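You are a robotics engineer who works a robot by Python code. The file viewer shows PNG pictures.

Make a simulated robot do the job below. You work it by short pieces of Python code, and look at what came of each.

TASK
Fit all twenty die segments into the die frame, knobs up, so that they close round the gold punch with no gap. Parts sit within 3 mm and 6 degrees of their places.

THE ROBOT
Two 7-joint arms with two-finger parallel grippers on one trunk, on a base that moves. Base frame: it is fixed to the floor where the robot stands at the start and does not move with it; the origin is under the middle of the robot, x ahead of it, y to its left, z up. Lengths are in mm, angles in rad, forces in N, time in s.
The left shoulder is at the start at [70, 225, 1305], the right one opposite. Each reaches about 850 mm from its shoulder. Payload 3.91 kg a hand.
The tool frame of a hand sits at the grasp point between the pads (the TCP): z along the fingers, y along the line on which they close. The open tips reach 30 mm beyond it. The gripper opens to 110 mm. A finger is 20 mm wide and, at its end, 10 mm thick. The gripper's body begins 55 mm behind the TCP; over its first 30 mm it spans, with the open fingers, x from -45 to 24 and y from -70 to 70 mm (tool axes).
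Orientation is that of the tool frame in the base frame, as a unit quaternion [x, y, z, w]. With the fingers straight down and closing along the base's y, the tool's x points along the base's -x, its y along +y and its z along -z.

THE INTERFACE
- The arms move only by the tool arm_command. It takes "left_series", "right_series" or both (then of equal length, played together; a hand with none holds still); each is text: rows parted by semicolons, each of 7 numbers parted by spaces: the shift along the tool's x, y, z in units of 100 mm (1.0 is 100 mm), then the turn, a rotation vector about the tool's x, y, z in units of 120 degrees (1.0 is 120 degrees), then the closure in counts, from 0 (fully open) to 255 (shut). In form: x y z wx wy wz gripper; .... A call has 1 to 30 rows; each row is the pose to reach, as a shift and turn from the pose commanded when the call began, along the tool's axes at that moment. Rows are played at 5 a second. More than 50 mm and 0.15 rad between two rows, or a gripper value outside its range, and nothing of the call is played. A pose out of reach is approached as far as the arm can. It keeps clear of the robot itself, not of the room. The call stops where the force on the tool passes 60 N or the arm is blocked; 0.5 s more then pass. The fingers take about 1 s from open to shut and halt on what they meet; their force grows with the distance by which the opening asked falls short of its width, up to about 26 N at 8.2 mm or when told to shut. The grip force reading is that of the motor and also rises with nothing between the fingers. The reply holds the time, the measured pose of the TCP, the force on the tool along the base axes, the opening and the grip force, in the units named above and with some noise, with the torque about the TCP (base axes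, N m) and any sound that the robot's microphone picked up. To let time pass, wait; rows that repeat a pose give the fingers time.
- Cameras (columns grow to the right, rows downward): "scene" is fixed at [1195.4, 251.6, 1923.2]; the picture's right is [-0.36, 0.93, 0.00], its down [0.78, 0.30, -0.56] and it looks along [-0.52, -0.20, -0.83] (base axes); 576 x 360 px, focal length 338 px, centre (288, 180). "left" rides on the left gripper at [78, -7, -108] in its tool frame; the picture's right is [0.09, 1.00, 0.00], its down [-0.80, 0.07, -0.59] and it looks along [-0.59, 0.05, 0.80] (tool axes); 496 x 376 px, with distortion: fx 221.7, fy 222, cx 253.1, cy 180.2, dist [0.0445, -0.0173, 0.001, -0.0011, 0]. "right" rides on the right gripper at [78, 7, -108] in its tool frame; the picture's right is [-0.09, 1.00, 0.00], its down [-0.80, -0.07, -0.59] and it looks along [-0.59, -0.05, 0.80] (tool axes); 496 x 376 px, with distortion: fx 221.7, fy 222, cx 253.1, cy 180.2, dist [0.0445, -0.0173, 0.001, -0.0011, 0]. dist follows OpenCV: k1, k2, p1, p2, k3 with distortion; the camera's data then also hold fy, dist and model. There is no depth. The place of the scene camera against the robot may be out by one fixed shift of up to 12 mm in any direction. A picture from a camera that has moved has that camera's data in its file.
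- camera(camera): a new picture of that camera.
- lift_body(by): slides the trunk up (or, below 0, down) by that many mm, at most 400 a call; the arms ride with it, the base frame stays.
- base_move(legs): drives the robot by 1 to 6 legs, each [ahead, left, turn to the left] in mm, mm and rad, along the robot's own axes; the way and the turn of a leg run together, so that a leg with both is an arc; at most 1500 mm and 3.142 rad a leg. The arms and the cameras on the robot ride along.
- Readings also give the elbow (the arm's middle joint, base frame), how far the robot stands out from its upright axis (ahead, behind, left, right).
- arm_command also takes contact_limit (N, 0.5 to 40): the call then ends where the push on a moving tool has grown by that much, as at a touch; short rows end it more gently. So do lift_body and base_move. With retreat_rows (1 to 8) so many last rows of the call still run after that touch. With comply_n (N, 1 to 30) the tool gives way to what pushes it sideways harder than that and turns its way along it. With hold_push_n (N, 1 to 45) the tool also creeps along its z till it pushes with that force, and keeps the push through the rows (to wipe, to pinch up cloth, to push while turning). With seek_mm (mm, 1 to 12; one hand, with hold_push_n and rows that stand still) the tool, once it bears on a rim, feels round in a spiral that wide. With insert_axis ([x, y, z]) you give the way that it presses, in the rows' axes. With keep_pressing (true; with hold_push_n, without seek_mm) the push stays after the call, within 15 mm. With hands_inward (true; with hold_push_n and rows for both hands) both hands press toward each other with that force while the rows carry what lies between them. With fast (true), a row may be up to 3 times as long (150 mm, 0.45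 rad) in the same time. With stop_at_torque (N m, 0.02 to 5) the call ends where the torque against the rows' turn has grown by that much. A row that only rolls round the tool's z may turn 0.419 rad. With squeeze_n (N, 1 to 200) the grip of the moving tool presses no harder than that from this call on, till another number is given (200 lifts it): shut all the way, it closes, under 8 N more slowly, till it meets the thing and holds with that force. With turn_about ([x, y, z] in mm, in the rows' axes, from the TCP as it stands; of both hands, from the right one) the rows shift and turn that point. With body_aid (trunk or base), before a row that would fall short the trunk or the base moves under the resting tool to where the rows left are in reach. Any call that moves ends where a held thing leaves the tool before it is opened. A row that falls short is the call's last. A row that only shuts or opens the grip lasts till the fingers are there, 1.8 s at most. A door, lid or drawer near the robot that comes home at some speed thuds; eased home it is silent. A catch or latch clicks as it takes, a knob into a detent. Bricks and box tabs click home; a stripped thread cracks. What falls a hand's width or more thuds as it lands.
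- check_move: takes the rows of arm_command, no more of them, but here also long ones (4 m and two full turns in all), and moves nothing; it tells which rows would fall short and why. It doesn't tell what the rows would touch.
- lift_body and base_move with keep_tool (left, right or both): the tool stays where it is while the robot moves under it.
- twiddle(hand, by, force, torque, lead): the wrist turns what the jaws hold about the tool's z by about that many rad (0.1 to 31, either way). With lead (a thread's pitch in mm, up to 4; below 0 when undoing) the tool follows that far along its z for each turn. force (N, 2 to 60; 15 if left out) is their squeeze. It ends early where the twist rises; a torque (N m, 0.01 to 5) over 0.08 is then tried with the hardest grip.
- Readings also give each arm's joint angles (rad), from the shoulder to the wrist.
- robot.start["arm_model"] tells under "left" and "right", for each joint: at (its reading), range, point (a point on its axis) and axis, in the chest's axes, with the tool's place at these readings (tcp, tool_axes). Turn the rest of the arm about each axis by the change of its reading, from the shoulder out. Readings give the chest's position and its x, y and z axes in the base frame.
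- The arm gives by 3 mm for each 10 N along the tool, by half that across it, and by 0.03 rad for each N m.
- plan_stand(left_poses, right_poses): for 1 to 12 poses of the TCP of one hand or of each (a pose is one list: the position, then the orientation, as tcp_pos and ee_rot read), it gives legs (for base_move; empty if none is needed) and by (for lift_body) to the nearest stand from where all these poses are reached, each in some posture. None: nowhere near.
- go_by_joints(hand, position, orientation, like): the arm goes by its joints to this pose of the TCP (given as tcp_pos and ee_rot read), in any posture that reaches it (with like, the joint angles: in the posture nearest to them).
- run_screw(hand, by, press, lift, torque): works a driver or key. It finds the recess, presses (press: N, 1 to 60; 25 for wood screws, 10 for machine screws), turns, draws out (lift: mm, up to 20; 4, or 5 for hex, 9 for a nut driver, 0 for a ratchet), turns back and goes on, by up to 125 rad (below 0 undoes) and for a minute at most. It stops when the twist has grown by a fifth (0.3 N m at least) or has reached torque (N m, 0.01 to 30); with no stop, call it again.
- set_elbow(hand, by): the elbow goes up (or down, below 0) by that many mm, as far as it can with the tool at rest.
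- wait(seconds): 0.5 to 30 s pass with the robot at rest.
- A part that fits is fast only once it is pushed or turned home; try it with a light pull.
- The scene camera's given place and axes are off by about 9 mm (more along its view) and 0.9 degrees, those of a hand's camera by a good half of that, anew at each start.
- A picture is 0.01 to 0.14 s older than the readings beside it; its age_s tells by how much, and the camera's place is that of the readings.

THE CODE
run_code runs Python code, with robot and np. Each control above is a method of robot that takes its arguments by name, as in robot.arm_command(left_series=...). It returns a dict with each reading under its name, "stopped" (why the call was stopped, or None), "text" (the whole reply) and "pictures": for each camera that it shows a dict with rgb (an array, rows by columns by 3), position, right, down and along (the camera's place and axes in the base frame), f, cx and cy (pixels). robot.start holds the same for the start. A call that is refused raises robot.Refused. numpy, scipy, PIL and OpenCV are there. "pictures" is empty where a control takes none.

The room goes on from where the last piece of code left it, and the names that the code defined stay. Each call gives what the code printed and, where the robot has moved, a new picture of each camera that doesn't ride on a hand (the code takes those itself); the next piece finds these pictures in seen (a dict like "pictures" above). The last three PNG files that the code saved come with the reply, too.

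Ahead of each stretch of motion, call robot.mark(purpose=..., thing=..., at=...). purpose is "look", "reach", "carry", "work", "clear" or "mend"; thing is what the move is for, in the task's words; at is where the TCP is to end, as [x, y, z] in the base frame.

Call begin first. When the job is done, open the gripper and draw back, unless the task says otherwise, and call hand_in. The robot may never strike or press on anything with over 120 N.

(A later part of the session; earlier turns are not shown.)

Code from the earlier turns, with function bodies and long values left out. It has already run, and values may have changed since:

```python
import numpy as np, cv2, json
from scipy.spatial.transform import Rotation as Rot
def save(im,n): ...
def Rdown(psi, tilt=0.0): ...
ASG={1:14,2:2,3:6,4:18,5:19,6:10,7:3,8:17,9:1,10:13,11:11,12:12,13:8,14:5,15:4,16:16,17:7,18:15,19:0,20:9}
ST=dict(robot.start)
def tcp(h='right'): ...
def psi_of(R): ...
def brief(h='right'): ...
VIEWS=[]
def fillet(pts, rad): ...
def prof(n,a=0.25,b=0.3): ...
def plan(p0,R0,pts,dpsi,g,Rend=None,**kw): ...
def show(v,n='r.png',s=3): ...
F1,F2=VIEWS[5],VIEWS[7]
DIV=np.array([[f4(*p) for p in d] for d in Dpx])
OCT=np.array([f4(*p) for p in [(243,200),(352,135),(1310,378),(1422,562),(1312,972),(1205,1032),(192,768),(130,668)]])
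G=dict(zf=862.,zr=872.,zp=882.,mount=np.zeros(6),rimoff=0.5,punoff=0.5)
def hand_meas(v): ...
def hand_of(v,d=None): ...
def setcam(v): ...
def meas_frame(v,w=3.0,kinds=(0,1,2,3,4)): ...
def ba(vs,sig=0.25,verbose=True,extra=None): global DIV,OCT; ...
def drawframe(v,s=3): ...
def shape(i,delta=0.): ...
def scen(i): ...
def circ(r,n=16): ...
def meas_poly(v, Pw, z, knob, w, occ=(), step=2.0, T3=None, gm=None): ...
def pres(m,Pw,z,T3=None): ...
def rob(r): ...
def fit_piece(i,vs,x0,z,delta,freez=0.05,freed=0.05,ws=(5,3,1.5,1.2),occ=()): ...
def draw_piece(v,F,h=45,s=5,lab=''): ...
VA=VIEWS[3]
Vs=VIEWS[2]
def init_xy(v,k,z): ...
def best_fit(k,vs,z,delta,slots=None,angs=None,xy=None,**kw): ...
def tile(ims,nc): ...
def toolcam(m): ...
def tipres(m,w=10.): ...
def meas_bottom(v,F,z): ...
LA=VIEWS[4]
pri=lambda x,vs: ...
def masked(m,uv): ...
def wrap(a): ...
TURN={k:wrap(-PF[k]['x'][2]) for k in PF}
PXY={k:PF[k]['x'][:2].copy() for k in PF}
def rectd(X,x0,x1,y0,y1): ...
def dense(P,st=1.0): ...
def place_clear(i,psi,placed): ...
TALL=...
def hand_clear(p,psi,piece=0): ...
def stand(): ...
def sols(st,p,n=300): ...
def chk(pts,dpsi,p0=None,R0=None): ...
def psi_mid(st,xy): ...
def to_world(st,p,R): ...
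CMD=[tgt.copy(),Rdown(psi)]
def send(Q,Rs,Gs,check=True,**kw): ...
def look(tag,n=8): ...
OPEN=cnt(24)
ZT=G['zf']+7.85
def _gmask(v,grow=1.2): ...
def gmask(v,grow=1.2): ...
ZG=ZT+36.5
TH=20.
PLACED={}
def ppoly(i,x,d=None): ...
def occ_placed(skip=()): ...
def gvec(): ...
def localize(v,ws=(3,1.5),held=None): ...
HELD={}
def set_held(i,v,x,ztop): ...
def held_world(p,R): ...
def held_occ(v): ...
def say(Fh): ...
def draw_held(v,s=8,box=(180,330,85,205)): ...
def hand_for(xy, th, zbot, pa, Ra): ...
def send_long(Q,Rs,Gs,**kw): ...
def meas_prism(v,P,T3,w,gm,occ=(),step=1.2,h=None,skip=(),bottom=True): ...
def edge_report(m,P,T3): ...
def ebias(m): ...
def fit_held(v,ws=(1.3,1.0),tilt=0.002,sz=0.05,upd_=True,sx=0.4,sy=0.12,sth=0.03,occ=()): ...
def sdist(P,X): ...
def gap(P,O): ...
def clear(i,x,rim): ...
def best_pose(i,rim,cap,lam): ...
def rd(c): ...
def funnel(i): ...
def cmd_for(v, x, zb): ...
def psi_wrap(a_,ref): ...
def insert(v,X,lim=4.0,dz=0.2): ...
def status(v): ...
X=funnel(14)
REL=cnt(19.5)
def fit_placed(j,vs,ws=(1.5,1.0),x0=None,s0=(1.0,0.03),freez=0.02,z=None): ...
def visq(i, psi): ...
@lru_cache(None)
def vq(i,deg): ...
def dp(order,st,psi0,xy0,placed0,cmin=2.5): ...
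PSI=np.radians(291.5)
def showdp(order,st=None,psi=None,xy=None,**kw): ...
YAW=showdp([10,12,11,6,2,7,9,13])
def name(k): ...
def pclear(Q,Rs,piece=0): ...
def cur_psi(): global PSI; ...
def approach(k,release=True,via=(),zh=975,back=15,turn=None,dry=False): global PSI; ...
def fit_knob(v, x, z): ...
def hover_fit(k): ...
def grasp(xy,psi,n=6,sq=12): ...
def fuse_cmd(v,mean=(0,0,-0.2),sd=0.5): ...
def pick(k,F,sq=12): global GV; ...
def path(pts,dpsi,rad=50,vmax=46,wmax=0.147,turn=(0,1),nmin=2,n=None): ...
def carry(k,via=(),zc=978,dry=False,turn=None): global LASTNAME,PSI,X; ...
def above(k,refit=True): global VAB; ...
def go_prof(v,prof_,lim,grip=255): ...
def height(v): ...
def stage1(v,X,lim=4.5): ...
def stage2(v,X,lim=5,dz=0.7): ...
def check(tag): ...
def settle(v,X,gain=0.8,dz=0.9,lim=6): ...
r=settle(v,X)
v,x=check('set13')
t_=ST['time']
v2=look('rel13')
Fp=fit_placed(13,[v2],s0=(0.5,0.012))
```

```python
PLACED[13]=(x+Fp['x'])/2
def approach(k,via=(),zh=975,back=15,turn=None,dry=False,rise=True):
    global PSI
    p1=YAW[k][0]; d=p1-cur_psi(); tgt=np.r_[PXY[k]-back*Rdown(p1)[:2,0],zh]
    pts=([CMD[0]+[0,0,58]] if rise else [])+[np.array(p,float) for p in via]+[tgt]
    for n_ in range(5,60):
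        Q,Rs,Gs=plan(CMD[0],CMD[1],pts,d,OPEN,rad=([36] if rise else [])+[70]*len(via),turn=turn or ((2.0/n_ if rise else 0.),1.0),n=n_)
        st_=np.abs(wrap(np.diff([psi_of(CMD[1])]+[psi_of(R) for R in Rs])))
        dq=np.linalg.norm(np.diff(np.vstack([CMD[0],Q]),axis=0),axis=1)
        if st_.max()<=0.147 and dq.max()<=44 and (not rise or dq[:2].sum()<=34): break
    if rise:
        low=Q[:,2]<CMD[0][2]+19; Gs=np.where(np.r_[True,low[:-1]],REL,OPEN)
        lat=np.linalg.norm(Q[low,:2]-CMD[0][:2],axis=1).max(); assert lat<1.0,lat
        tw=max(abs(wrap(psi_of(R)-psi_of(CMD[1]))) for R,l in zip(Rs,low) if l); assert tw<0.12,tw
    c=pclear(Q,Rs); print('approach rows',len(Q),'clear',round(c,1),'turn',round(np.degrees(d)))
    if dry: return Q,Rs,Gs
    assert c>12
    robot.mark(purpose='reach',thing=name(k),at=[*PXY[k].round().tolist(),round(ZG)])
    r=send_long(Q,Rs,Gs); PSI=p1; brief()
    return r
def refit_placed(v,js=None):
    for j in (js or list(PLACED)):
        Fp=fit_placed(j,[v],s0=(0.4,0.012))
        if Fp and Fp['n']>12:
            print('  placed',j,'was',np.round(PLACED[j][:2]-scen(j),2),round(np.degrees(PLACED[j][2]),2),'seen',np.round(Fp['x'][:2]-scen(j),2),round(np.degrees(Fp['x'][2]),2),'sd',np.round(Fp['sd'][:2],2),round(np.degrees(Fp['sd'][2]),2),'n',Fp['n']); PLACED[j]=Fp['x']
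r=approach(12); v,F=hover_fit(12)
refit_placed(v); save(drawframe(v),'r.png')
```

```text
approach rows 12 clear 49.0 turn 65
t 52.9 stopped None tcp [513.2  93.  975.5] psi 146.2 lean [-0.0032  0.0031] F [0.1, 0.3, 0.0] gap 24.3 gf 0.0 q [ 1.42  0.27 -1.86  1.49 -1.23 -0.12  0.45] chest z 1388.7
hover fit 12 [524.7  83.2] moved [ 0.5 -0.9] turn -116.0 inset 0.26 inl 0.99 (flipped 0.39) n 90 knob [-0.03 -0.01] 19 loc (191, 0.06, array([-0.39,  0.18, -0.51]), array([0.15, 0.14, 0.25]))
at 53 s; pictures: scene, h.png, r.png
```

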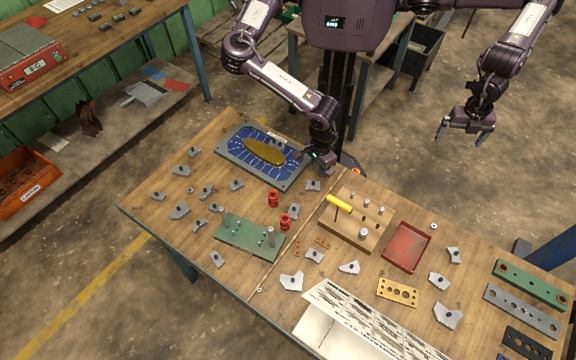

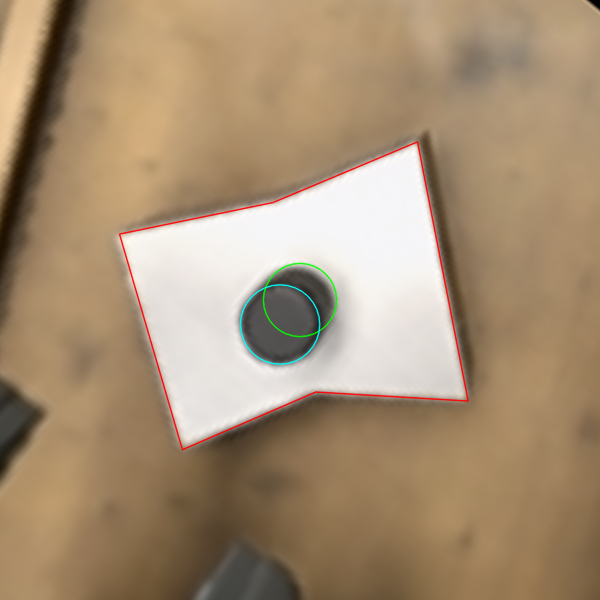

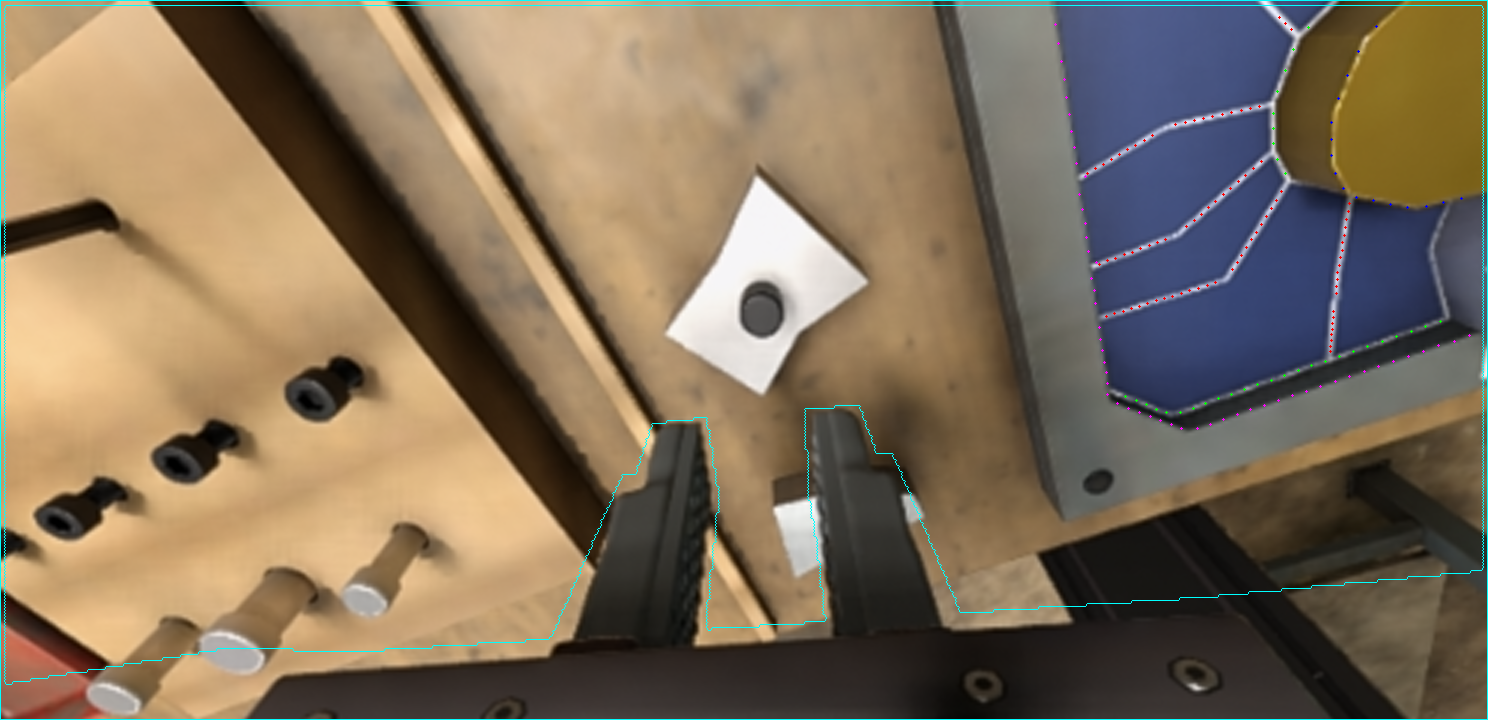

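```python
def rebundle(vs):
    old={j:scen(j) for j in PLACED}; zf=G['zf']; c0=OCT.mean(0)
    for w in vs: meas_frame(w,1.5)
    ba(vs,sig=0.25,extra=pri,verbose=True)
    for j in PLACED: PLACED[j][:2]+=scen(j)-old[j]
    print('frame shift',OCT.mean(0)-c0,G['zf']-zf)
    for w in VIEWS:
        if w['cam']=='right' and 'hm' in w: setcam(w)
byt={w['tag']:w for w in VIEWS if w['cam']=='right'}
RV=[byt[t] for t in ('start','A','F1','F2','hov1','hov1b','above14','after14','hov10','above13','hov12')]
rebundle(RV); vq.cache_clear()
for tag,k,i in (('hov10',10,13),('hov12',12,12),('hov1',1,14)):
    others={10:[LA] and [],12:[F2,VA],1:[Vs]}[k]
    if others:
        Ff=fit_piece(i,[byt[tag]]+others,np.r_[(PXY[k] if k!=1 else [379.1,-373.9]),-TURN[k]],ZT,0.3,freez=3,freed=1,ws=(2,1.3)); print(tag,np.round(Ff['x'],2),Ff['sd'][3],'top-floor',Ff['x'][3]-G['zf'])
```

```text
g [ 8.6901e+02  8.8012e+02  8.9259e+02  6.6000e-01  1.7000e-01 -0.0000e+00
 -0.0000e+00] [0.43 0.42 0.42 0.06 0.07 0.05 0.05]
mount [ 0.19  0.62 -0.1 ] [ 1.  -3.2  3. ] sd [0.23 0.22 0.3 ] [0.5 0.5 1.1]
2 start 638 [0.07, 0.15, 0.19, 0.15, 0.09] [ 0.4  0.1 -0. ] [-1.1 -1.7 -0.3]
3 A 534 [0.06, 0.14, None, 0.09, 0.08] [-0.1  0.2 -0.3] [ 0.3 -0.7 -0.4]
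5 F1 588 [0.08, 0.1, 0.16, 0.09, 0.08] [-0.  -0.3  0.4] [ 1.2  0.3 -0.1]
7 F2 712 [0.05, 0.12, 0.12, 0.07, 0.1] [0.1 0.3 0.4] [-0.4  0.8  0.4]
8 hov1 277 [0.05, 0.13, 0.05, 0.11, 0.09] [0.2 0.3 0.3] [-0.2 -0.9  0.9]
10 hov1b 272 [0.05, 0.14, 0.04, 0.15, 0.09] [-0.2 -0.2 -0. ] [-0.1 -1.   1. ]
13 above14 391 [0.04, 0.07, 0.05, 0.09, 0.08] [ 0.3  1.2 -0.3] [-0.   1.1 -0.7]
16 after14 367 [0.04, 0.08, 0.05, 0.05, 0.09] [-0.7 -0.6 -0.3] [-0.4  0.7 -0.1]
17 hov10 407 [0.07, 0.11, 0.07, 0.12, 0.17] [ 0.1 -0.5 -0.2] [ 1.8 -1.5  0.7]
19 above13 275 [0.06, 0.09, 0.12, 0.07, 0.1] [-0.1 -0.   0.4] [ 0.3  1.  -0.4]
24 hov12 190 [0.05, 0.07, 0.13, 0.08, 0.13] [-0.3  0.1 -0.4] [ 0.9 -0.9 -1.1]
frame shift [ 0.13193376 -0.08384551] 0.30364472386361285
hov12 [5.2448e+02 8.2950e+01 2.0300e+00 8.7646e+02 2.2000e-01] 0.1028207430833355 top-floor 7.451039946805167
hov1 [ 3.7938e+02 -3.7369e+02 -2.1500e+00  8.7692e+02  2.5000e-01] 0.2353416985447587 top-floor 7.908137662928425
at 53 s; pictures: none, as the robot has not moved
```

```python
ZT=G['zf']+7.55
TRK=np.array([0.6,0.7,0.3])
def fuse_cmd(v,sd=0.6):
    p,R=hand_meas(v); w=0.45**2/(0.45**2+sd**2); v['hm']=(p+w*(v['cmd'][0]+TRK-p),R); setcam(v)
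_grasp=grasp
def grasp(xy,psi,n=6,sq=12): return _grasp(xy-TRK[:2],psi,n,sq)
_hand_for=hand_for
F=fit_piece(12,[byt['hov12']],F['x'],ZT,0.3,ws=(2,1.3),freed=0.3); F['kn']=np.zeros(2)
Fq=pick(12,F)
src_=open('/dev/null')
def carry(k,via=(),zc=978,dry=False,turn=None):
    global PSI,X,LASTNAME
    i=ASG[k]; X=funnel(i); zb=G['zp']+4.0
    pa,Ra=CMD[0],CMD[1]; t,Rp,th0=held_world(pa,Ra); d=psi_wrap(X[0][2]-th0,YAW[k][1]-YAW[k][0])
    tgt,_=hand_for(X[0][:2],X[0][2],zb,pa,Ra); tgt=tgt-TRK
    pts=[np.r_[pa[:2],via[0][2] if via else zc]]+[np.array(p,float) for p in via]+[np.r_[tgt[:2],zc],tgt+[0,0,1.2]]
    for n_ in range(8,60):
        tr=turn or (1.6/n_,1-1.5/n_)
        Q,Rs,Gs=plan(CMD[0],CMD[1],pts,d,255,rad=[35]+[70]*len(via)+[15],turn=tr,n=n_)
        st_=np.abs(wrap(np.diff([psi_of(CMD[1])]+[psi_of(R) for R in Rs])))
        if st_.max()<=0.147 and np.linalg.norm(np.diff(np.vstack([CMD[0],Q]),axis=0),axis=1).max()<=42: break
    Q=np.vstack([Q,tgt]); Rs=Rs+[Rs[-1]]; Gs=np.r_[Gs,255]
    rp=np.linalg.norm(shape(i),axis=1).max(); dk=999; c=999
    Qa=np.vstack([CMD[0],Q]); ps=np.unwrap([psi_of(R) for R in [CMD[1]]+Rs]); u=np.linspace(0,len(Q),4*len(Q)+1)
    for s_ in u:
        q=np.array([np.interp(s_,np.arange(len(Qa)),Qa[:,a_]) for a_ in range(3)]); p_=np.interp(s_,np.arange(len(Qa)),ps); R=Rdown(p_)
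        t,Rp,th=held_world(q,R); P=ppoly(i,np.r_[t[:2],th]); c=min(c,hand_clear(q,p_))
        if s_>0.5:
            for xy,r_,zt in TALL: c=min(c,np.hypot(max(0,sdist(P,np.array([xy],float))[0]-r_),max(0,t[2]-TH-zt)))
        for xy,zt in [(x[:2],G['zf']+36.) for x in PLACED.values()]+[(PXY[kk],ZT+16.5) for kk in PXY if ASG[kk] not in PLACED and kk!=k]:
            dk=min(dk,np.hypot(max(0,sdist(P,xy[None])[0]-6.5),max(0,t[2]-TH-zt)))
    print('carry rows',len(Q),'turn',round(np.degrees(d)),'clear',round(c,1),'knobs',round(dk,1),'fingers',round(place_clear(i,cur_psi()+d,PLACED),1))
    if dry: return Q,Rs,Gs
    assert c>10 and dk>1.5
    LASTNAME=name(k); robot.mark(purpose='carry',thing=LASTNAME,at=[*scen(i).round().tolist(),925])
    p_=cur_psi(); r=send_long(Q,Rs,Gs); PSI=p_+d; brief(); return r
assert Fq['inl']>0.6
r=carry(12); v=above(12)
```

```text
t 55.7 stopped None tcp [524.   83.3 913.9] psi 146.1 lean [ 0.0019 -0.0006] F [0.2, 0.1, 2.2] gap 12.8 gf 12.9 q [ 1.31  0.24 -1.92  1.34 -1.11 -0.15  0.33] chest z 1388.7
held shift [ 0.23  0.48 -0.01] deg [-0.03 -0.    0.28] n 118 / 119 med 0.21 inl 0.99 sd [0.09 0.08] 0.1
e0b n19 f0.22 +0.02(0.07) s15 | e0t n5 f0.22 -0.25(0.09) s60 | e2b n36 f0.25 +0.00(0.03) s41 | e2t n36 f0.25 -0.10(0.03) s119 | e3t n10 f-0.53 +0.29(0.05) s154 | e4t n7 f-0.35 +0.18(0.05) s128 | e5t n5 f-0.62 +0.17(0.05) s101
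in hand [ 1.02  0.23 36.32] before [ 0.79  1.   36.33] loc (151, 0.048, array([-0.03,  0.43, -0.25]), array([0.12, 0.09, 0.2 ])) track [0.41 1.94 0.19]
  funnel [-1.74 -1.62] -0.1 {'punch': 1.81, 13: 1.79}
  funnel [-0.3 -0.7] -0.0 {'punch': 0.58, 13: 0.75, 'rim': 0.59}
  funnel [-0.11 -0.23] -0.08 {'punch': 0.44, 13: 0.32, 'rim': 0.62}
carry rows 20 turn -116 clear 44.8 knobs 13.9 fingers 6.0
t 60.2 stopped None tcp [ 386.  -155.7  952.6] psi 29.8 lean [0.0014 0.0024] F [-0.3, -0.7, -2.8] gap 12.8 gf 12.2 q [ 1.16  1.2  -1.85  2.21 -1.1  -0.5   2.16] chest z 1386.4
loc (369, 0.044, array([-0.1 ,  0.5 ,  0.15]), array([0.08, 0.07, 0.07]))
  neighbour 13 was [-0.15 -0.51] -0.1 seen [-0.59 -0.4 ] 0.46 sd [0.17 0.39] 0.39 ['e2t n19 f0.21 -0.06(0.06) s135']
held shift [ 0.03  0.05 -0.  ] deg [-0.    0.07  0.03] n 94 / 119 med 0.33 inl 0.72 sd [0.08 0.08] 0.13
e0b n14 f0.22 +0.08(0.18) s17 | e0t n5 f0.22 -0.27(0.19) s94 | e2b n35 f0.25 +0.07(0.18) s54 | e2t n36 f0.25 -0.25(0.23) s66 | e3t n4 f-0.53 +0.21(0.09) s105
piece off [-1.55 -2.55] deg 0.15 underside above floor 27.40 tilt [ 0.0011 -0.0049] {'punch': 1.45, 13: 2.76, 'rim': -0.2} | track [ 0.83 -0.33  0.11] [ 2.1 -0.2  3.8]
at 60 s; pictures: scene, g.png, m.png
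```

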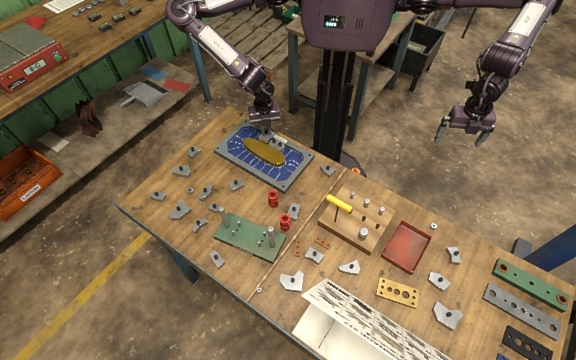

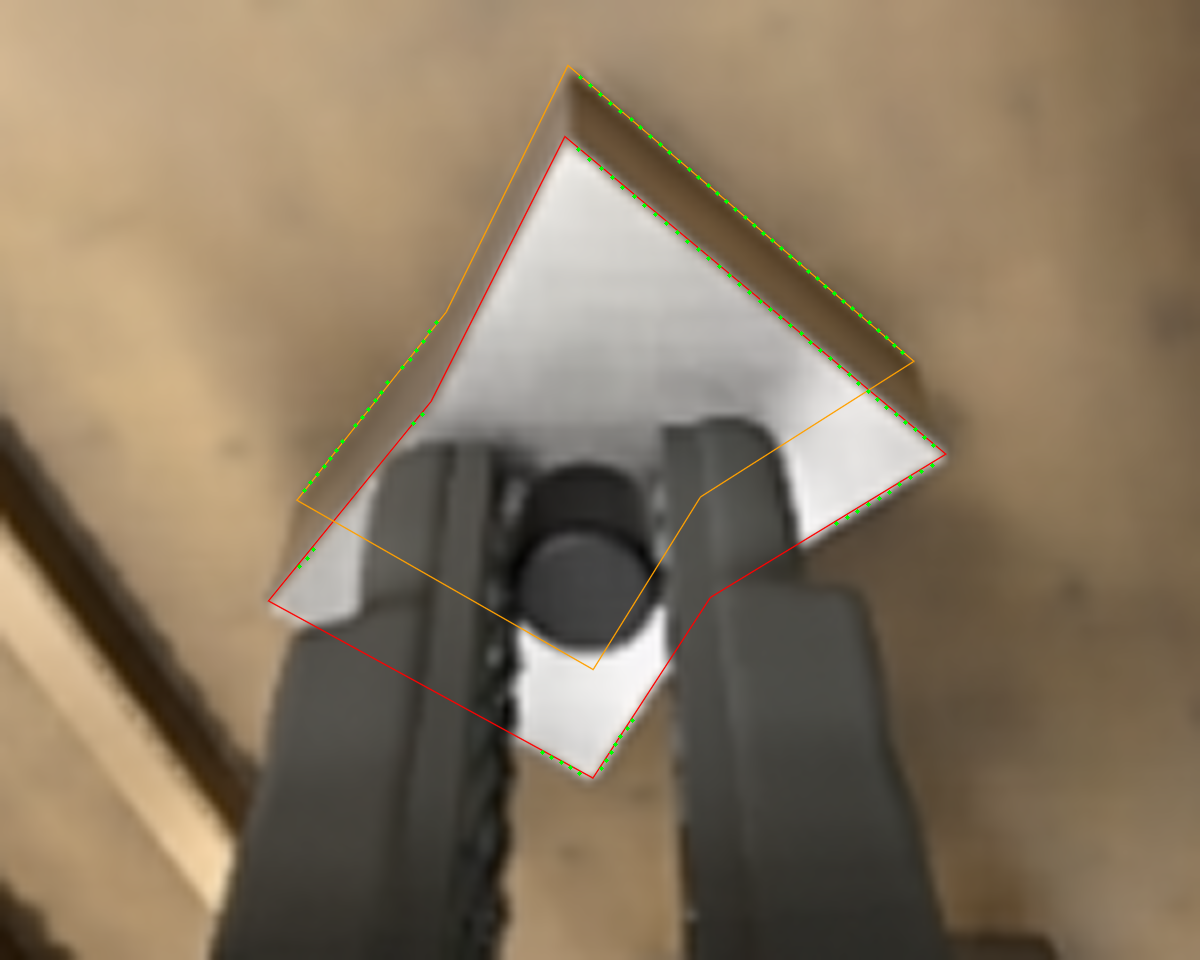

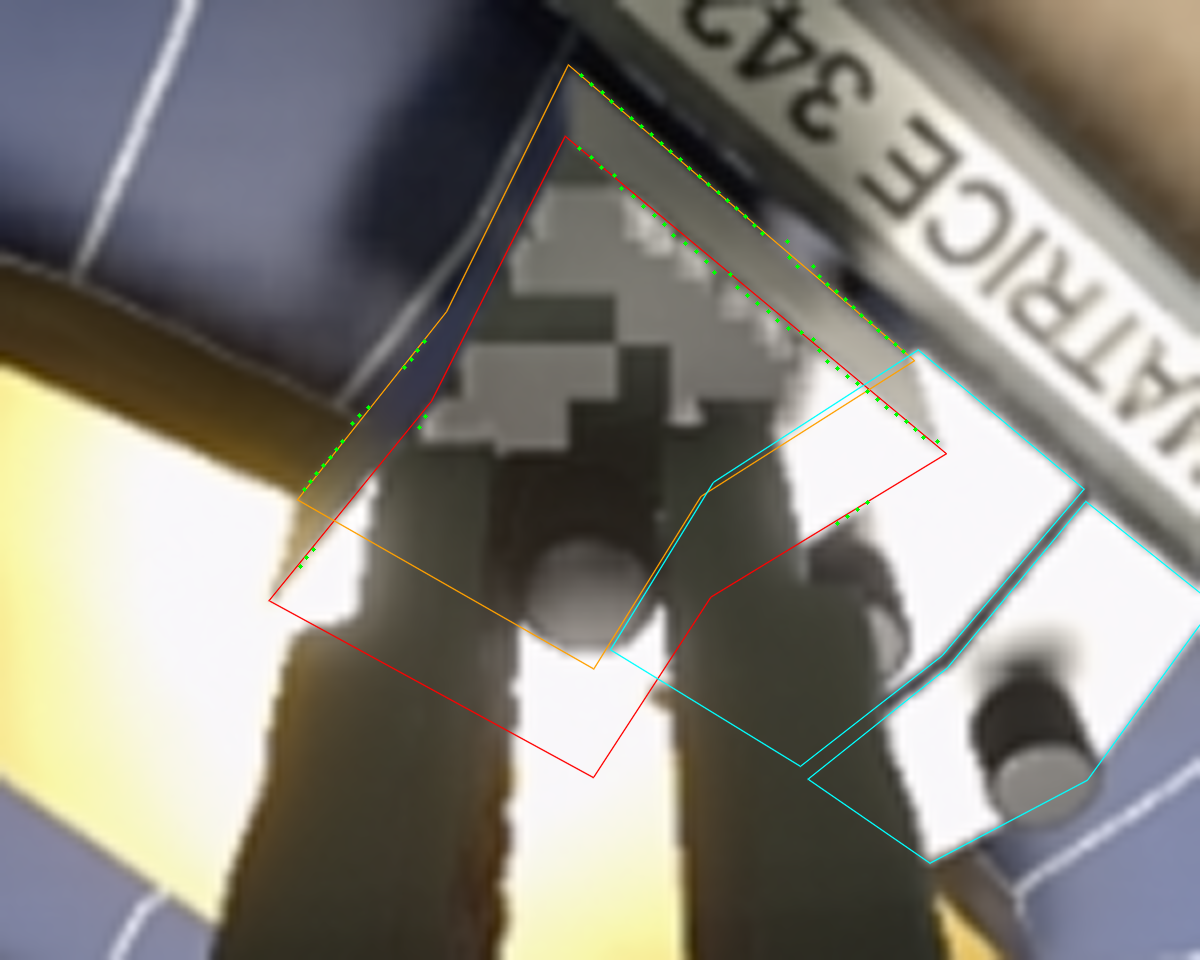

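```python
def cmd_for(v,x,zb,blend=1.0):
    pa,Ra=hand_of(v); pc,Rc=v['cmd']; p,d=hand_for(x[:2],psi_wrap(x[2],held_world(pa,Ra)[2]),zb,pa,Ra)
    e=TRK+blend*((pa-pc)-TRK)
    return p-e,Rot.from_euler('z',d).as_matrix()@Rc
def go_prof(v,prof_,lim,b0=0.8,b1=0.3):
    bl=np.linspace(b0,b1,len(prof_)); C=[cmd_for(v,x,G['zf']+a_,b) for (a_,x),b in zip(prof_,bl)]
    r=send([c[0] for c in C],[c[1] for c in C],[255]*len(C),contact_limit=lim)
    if r['stopped']:
        # the command now lies on the line of the rows, as far as the tool got
        import re; n_=int(re.search(r'row (\d+)',r['stopped']).group(1)); Z=np.array([c[0] for c in C]); z=tcp()[0][2]
        CMD[0]=np.r_[[np.interp(-z,-Z[:,2],Z[:,a_]) for a_ in (0,1)],z]; CMD[1]=C[int(np.argmin(np.abs(Z[:,2]-z)))][1]
    return r
def inward(i):
    a_,b_=DIV[i,0],DIV[(i+1)%20,0]; u=(DIV[i,2]+DIV[(i+1)%20,2])/2-(a_+b_)/2; return np.r_[u/np.linalg.norm(u),0]
def stage1(v,X,lim=4.5):
    x1,x2,x3=X; h=height(v)
    return go_prof(v,[(h-0.7,x1),(25.2,x1),(23.2,x1),(21,x1),(18.6,x1),(16.2,(x1+x2)/2),(14.3,x2),(13.5,x2)],lim,0.8,0.2)
def stage2(v,X,lim=5.5,dz=1.6):
    x1,x2,x3=X; h=height(v); x2=x2+0.3*inward(HELD['i'])
    return go_prof(v,[(min(h-0.6,12.6),x2),(10.6,x2),(8,x2),(4.5,(x2+x3)/2),(1.5,x3),(-0.4,x3),(-dz,x3)],lim,0.9,0.4)
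def settle(v,X,gain=0.7,dz=1.6,lim=6):
    t,Rp,th=held_world(*hand_of(v)); x=np.r_[t[:2],th]; xt=x+gain*(X[2]-x); h=height(v); hz=max(-dz,h-1.5) if ST['right_ft_force'][2]<-1.0 else h
    return go_prof(v,[((h+hz)/2,xt),(hz,xt)],lim,1,1)
def err_of(i,x,xt): return np.linalg.norm(ppoly(i,x)-ppoly(i,xt),axis=1).max()
def put(k,v):
    i=ASG[k]
    r=stage1(v,X); v,x=check('mid%d'%i)
    if r['stopped']: return v,x,False
    r=stage2(v,X); v,x=check('in%d'%i)
    if height(v)>1.5: return v,x,False
    if err_of(i,x,X[2])>0.75:
        r=settle(v,X); v,x=check('set%d'%i)
    Fq=fit_held(v,upd_=False,sx=0.2,sy=0.1,sth=0.008); say(Fq); save(draw_held(v),'m.png')
    return v,x,True
def release(k,x):
    i=ASG[k]; robot.mark(purpose='clear',thing=LASTNAME,at=np.round(CMD[0]+[0,0,40]).tolist())
    send([CMD[0]],[CMD[1]],[REL]); v2=look('rel%d'%i); localize(v2,held=held_occ(v2)); PLACED[i]=x.copy(); print('released gap',ST['right_finger_gap'],'F',ST['right_ft_force'],'track',np.round(hand_of(v2)[0]-CMD[0],2))
    refit_placed(v2,[i]); return v2
X=funnel(12)
v,x,ok=put(12,v); print(ok)
```

```text
funnel [-1.71 -1.57] -0.0 {'punch': 1.82, 13: 1.79}
  funnel [-0.34 -0.86] 0.0 {'punch': 0.59, 13: 0.72, 'rim': 0.59}
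  funnel [-0.18 -0.28] 0.22 {'punch': 0.46, 13: 0.24, 'rim': 0.52}
mid12 F [-0.5, 0.4, -2.9] loc (332, 0.046, array([0.23, 0.06, 0.07]), array([0.07, 0.06, 0.07]))
piece off [-0.95 -0.29] deg -0.38 underside above floor 13.11 tilt [ 0.0012 -0.0044] {'punch': 1.17, 13: 0.33, 'rim': -0.29} | track [ 0.04  1.07 -0.13] [ 1.6 -0.  -2.8]
STOPPED stopped in row 7 (right hand): the force on the tool changed by as much as was asked; the commanded pose now lies on the row's line, as far along as the tool got
in12 F [-0.8, -0.8, -2.8] loc (309, 0.05, array([-0.43, -0.14, -0.33]), array([0.07, 0.05, 0.07]))
piece off [-0.21 -0.17] deg 0.15 underside above floor -0.37 tilt [ 0.0031 -0.0036] {'punch': 0.53, 13: 0.13, 'rim': 0.48} | track [ 0.35  1.02 -0.35] [ 0.9  1.8 -4.1]
held shift [-0.11 -0.08 -0.01] deg [-0.01 -0.07  0.18] n 84 / 118 med 0.25 inl 0.68 sd [0.08 0.08] 0.12
True
at 64 s; pictures: scene, m.png
```

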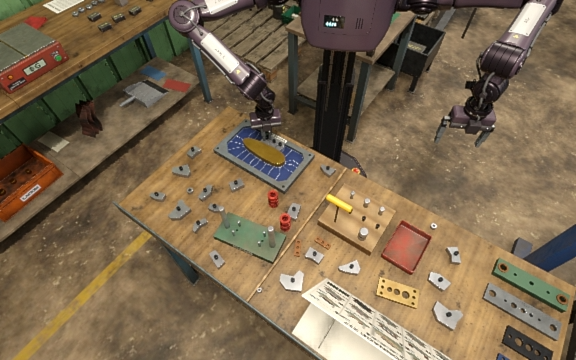

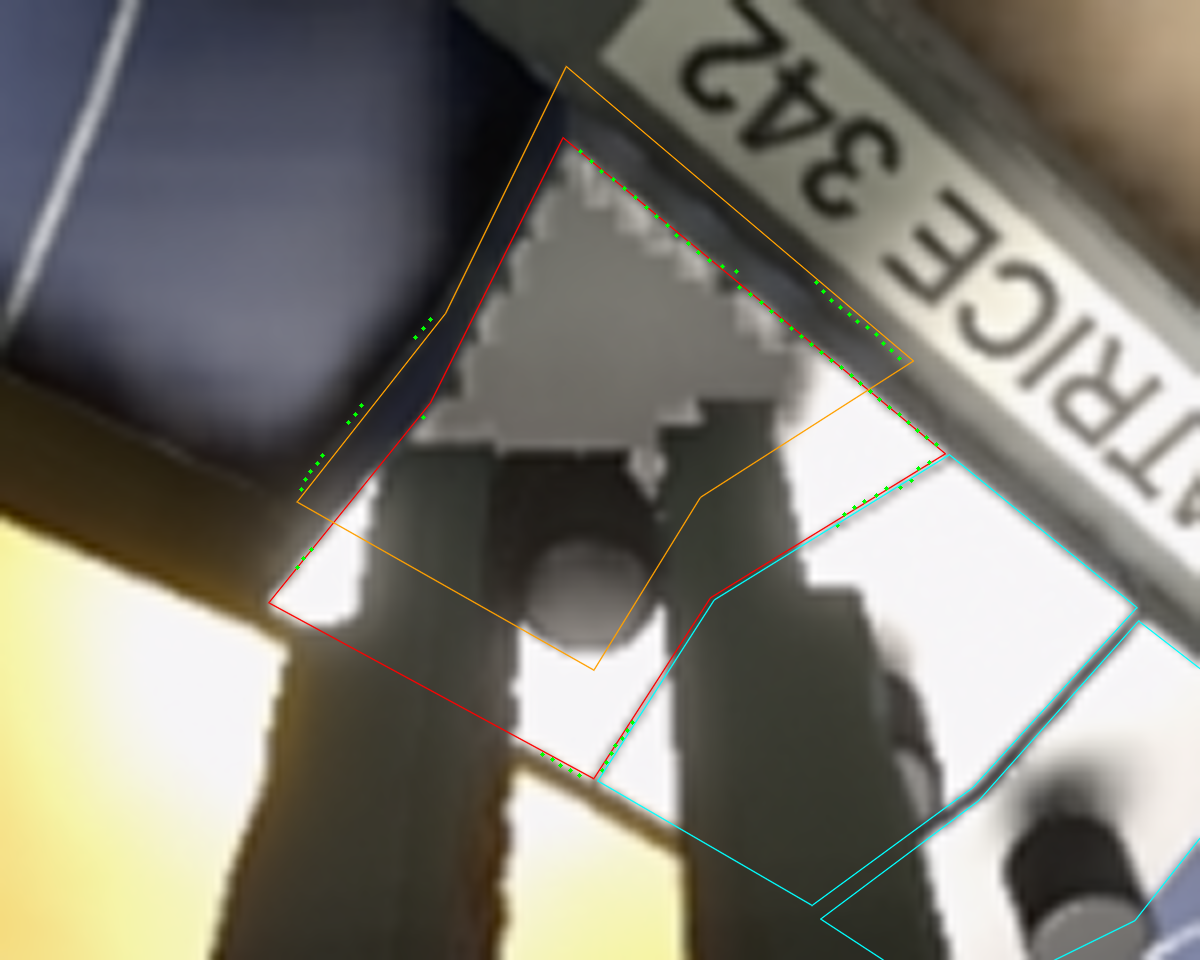

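```python
v2=release(12,x)
r=approach(11); v,F=hover_fit(11); show(v,'r.png',2)
```

```text
released gap 19.8 F [0.2, 0.3, -0.1] track [ 1.09  0.18 -0.84]
  placed 12 was [-0.21 -0.17] 0.15 seen [-0.07 -0.13] 0.84 sd [0.13 0.13] 0.18 n 51
approach rows 13 clear 17.5 turn -24
t 68.2 stopped None tcp [663.7  59.2 975.4] psi 6.2 lean [0. 0.] F [0.0, 0.1, -0.4] gap 25.0 gf 0.0 q [ 1.37  0.14 -1.74  0.78 -1.28 -0.    2.33] chest z 1385.9
few frame points
hover fit 11 [648.8  52.8] moved [ 0.1 -4.2] turn 174.1 inset 0.31 inl 0.78 (flipped 0.27) n 82 knob [-0.5  -0.08] 19 loc None
at 68 s; pictures: scene, h.png, r.png
```

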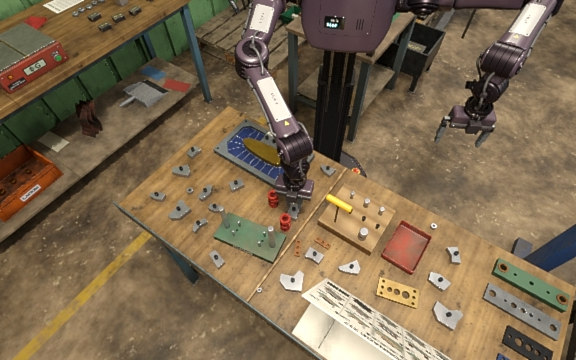

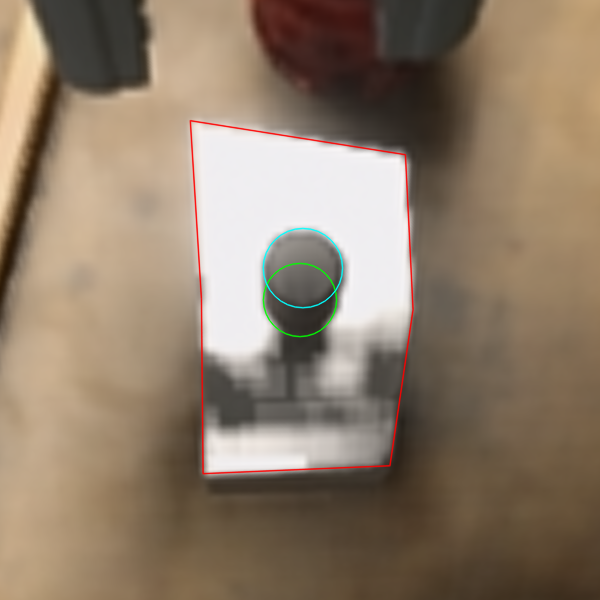

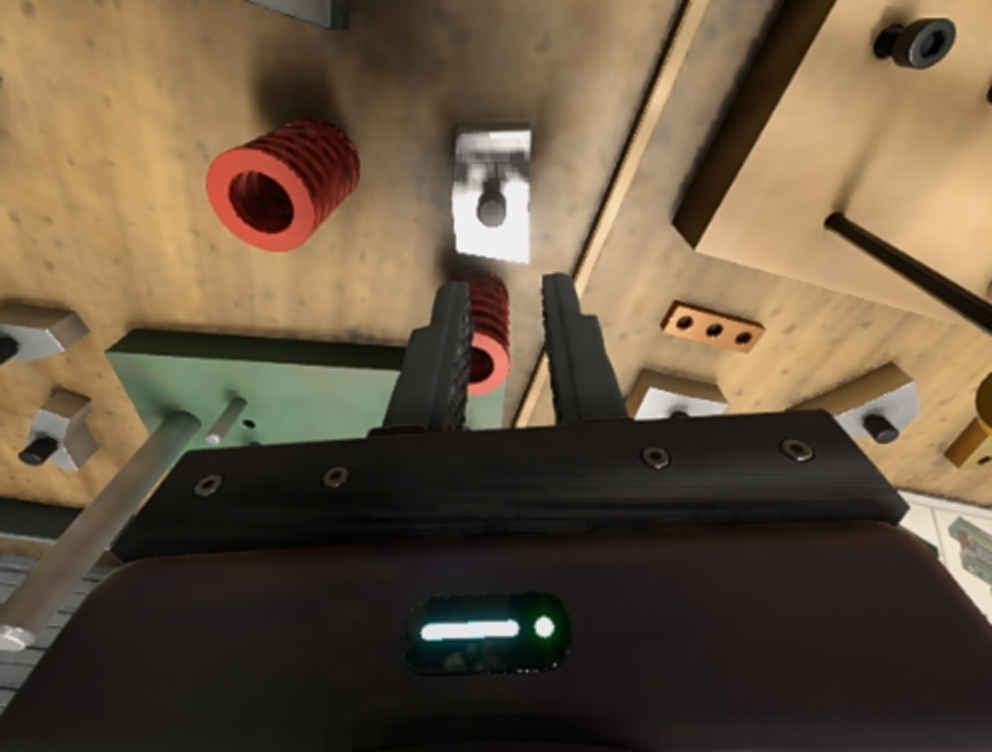

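```python
print([round(hand_clear(np.r_[F['x'][:2],z],cur_psi()),1) for z in (975,945,912)])
Fq=pick(11,F)
carry(11,dry=True); carry(11,zc=985,via=[(600,25,1000)],turn=(0.2,0.95),dry=True);
```

```text
[np.float64(21.6), np.float64(20.7), np.float64(20.7)]
t 72.3 stopped None tcp [647.8  53.  912.9] psi 6.2 lean [ 0.0021 -0.0019] F [0.4, 1.1, 0.0] gap 12.9 gf 12.8 q [ 1.25  0.12 -1.77  0.73 -1.18 -0.04  2.29] chest z 1385.8
held shift [ 0.79  0.4  -0.  ] deg [-0.01 -0.08  0.05] n 78 / 93 med 0.48 inl 0.40 sd [0.11 0.12] 0.29
e0t n15 f-0.11 -0.05(0.27) s43 | e2t n10 f-0.72 +0.44(0.10) s142 | e4t n18 f-0.05 -0.24(0.20) s36 | e5b n10 f0.34 +0.18(0.04) s10 | e5t n25 f0.34 +0.31(0.28) s59
in hand [ 0.74  0.15 36.04] before [-0.05  0.17 36.04] loc None track [ 0.49  0.59 -0.1 ]
  funnel [-1.61 -1.56] 0.32 {'punch': 1.82, 12: 1.82}
  funnel [-0.27 -0.79] -0.0 {'punch': 0.62, 12: 0.85, 'rim': 0.64}
  funnel [-0.1  -0.24] 0.1 {'punch': 0.45, 12: 0.34, 'rim': 0.64}
carry rows 27 turn 174 clear 14.9 knobs 13.5 fingers 8.1
  funnel [-1.61 -1.56] 0.32 {'punch': 1.82, 12: 1.82}
  funnel [-0.27 -0.79] -0.0 {'punch': 0.62, 12: 0.85, 'rim': 0.64}
  funnel [-0.1  -0.24] 0.1 {'punch': 0.45, 12: 0.34, 'rim': 0.64}
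carry rows 31 turn 174 clear 20.0 knobs 13.5 fingers 8.1
at 72 s; pictures: scene, g.png
```

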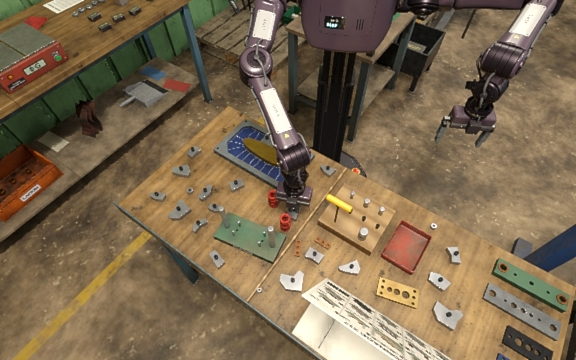

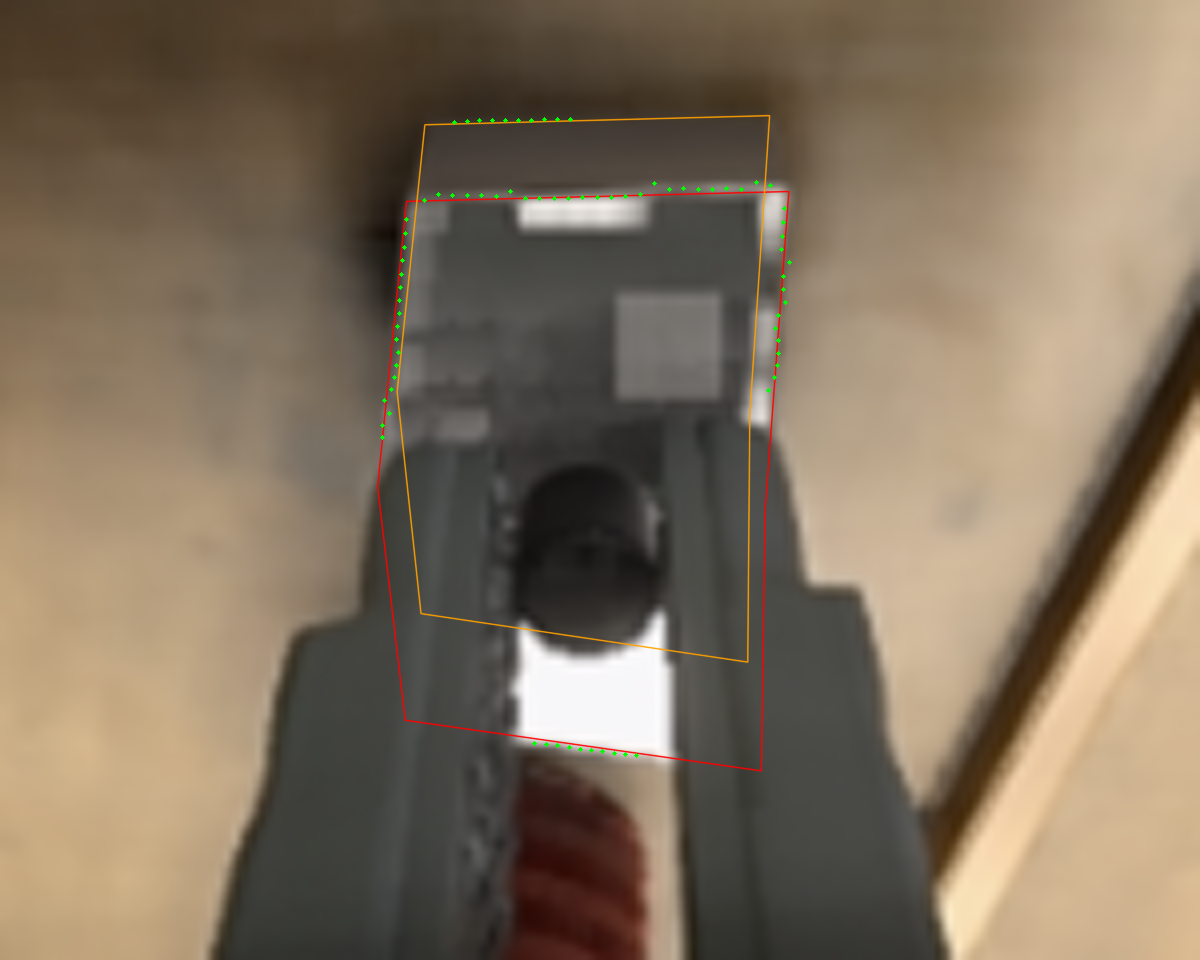

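```python
KY=0.15
r=carry(11,zc=985,via=[(600,25,1000)],turn=(0.14,0.96)); v=above(11)
```

```text
funnel [-1.61 -1.56] 0.32 {'punch': 1.82, 12: 1.82}
  funnel [-0.27 -0.79] -0.0 {'punch': 0.62, 12: 0.85, 'rim': 0.64}
  funnel [-0.1  -0.24] 0.1 {'punch': 0.45, 12: 0.34, 'rim': 0.64}
carry rows 29 turn 174 clear 20.0 knobs 13.5 fingers 8.1
t 79.0 stopped None tcp [ 376.6 -189.6  952. ] psi -179.3 lean [ 0.004 -0.002] F [-0.5, -0.6, -3.9] gap 12.9 gf 12.3 q [ 1.4   1.31 -2.14  2.24 -0.97 -0.48 -0.58] chest z 1387.1
loc (270, 0.053, array([ 0.05,  0.42, -0.11]), array([0.08, 0.08, 0.07]))
  neighbour 12 was [-0.07 -0.13] 0.84 seen [-0.47 -0.03] 0.18 sd [0.2  0.39] 0.28 ['e2t n29 f-0.59 +0.17(0.12) s85']
held shift [ 0.27 -0.04 -0.  ] deg [-0.02  0.03 -0.05] n 93 / 93 med 0.17 inl 0.81 sd [0.08 0.07] 0.18
e0t n15 f-0.11 +0.06(0.06) s104 | e2t n10 f-0.72 +0.48(0.11) s30 | e4t n18 f-0.05 +0.07(0.18) s54 | e5b n25 f0.34 -0.06(0.06) s60 | e5t n25 f0.34 -0.06(0.19) s74
piece off [-1.46 -0.75] deg 0.36 underside above floor 26.67 tilt [-0.004   0.0039] {'punch': 1.7, 12: 1.35, 'rim': -0.6} | track [ 0.35  1.53 -0.63] [-1.7 -4.   1.5]
at 79 s; pictures: scene, m.png
```

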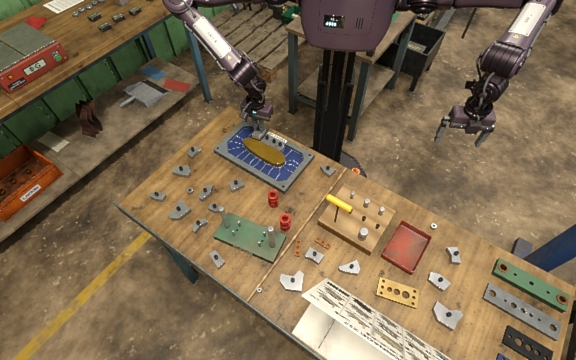

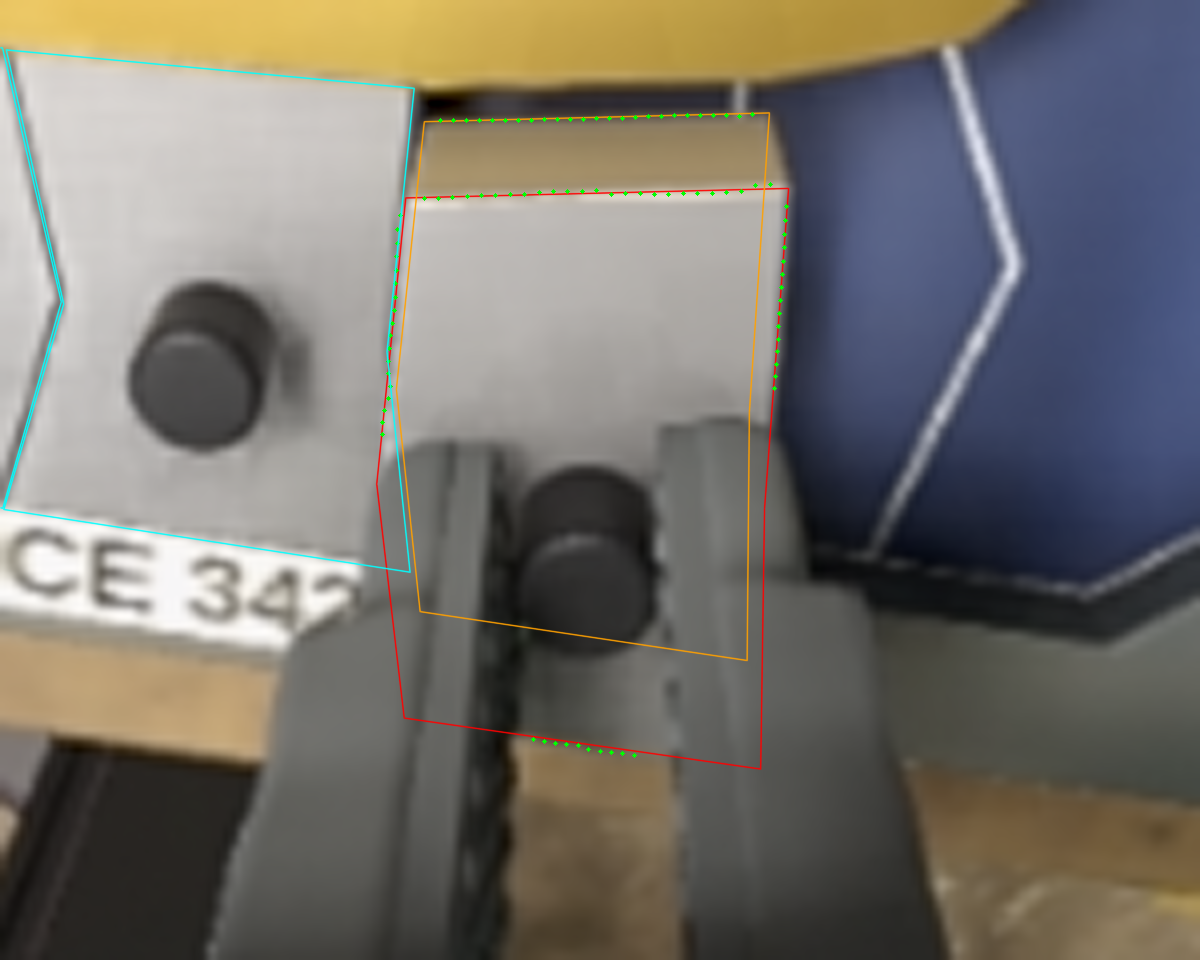

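```python
X=funnel(11)
v,x,ok=put(11,v); print(ok)
```

```text
funnel [-1.56 -1.25] 0.16 {'punch': 1.83, 12: 1.85}
  funnel [-0.24 -0.53] -0.0 {'punch': 0.6, 12: 1.0, 'rim': 0.61}
  funnel [-0.09 -0.09] 0.0 {'punch': 0.49, 12: 0.56, 'rim': 0.63}
mid11 F [-0.8, -1.0, -2.6] loc (242, 0.049, array([ 0.27,  0.72, -0.26]), array([0.07, 0.07, 0.06]))
piece off [-0.78  0.39] deg -0.20 underside above floor 12.76 tilt [-0.0015  0.0038] {'punch': 1.16, 12: 0.03, 'rim': -0.23} | track [ 0.09  1.79 -0.62] [-1.6 -1.5 -1.9]
in11 F [1.7, 0.2, -0.4] loc (229, 0.054, array([ 0.33,  0.43, -0.12]), array([0.06, 0.06, 0.06]))
piece off [0.12 0.16] deg 0.31 underside above floor -0.64 tilt [-0.0006  0.0038] {'punch': 0.2, 12: 0.23, 'rim': 0.7} | track [0.64 1.38 0.89] [-1.6 -0.6  3.5]
held shift [-0.6  -0.13 -0.02] deg [-0.03 -0.03 -0.18] n 68 / 93 med 0.20 inl 0.69 sd [0.1  0.07] 0.2
True
at 82 s; pictures: scene, m.png
```

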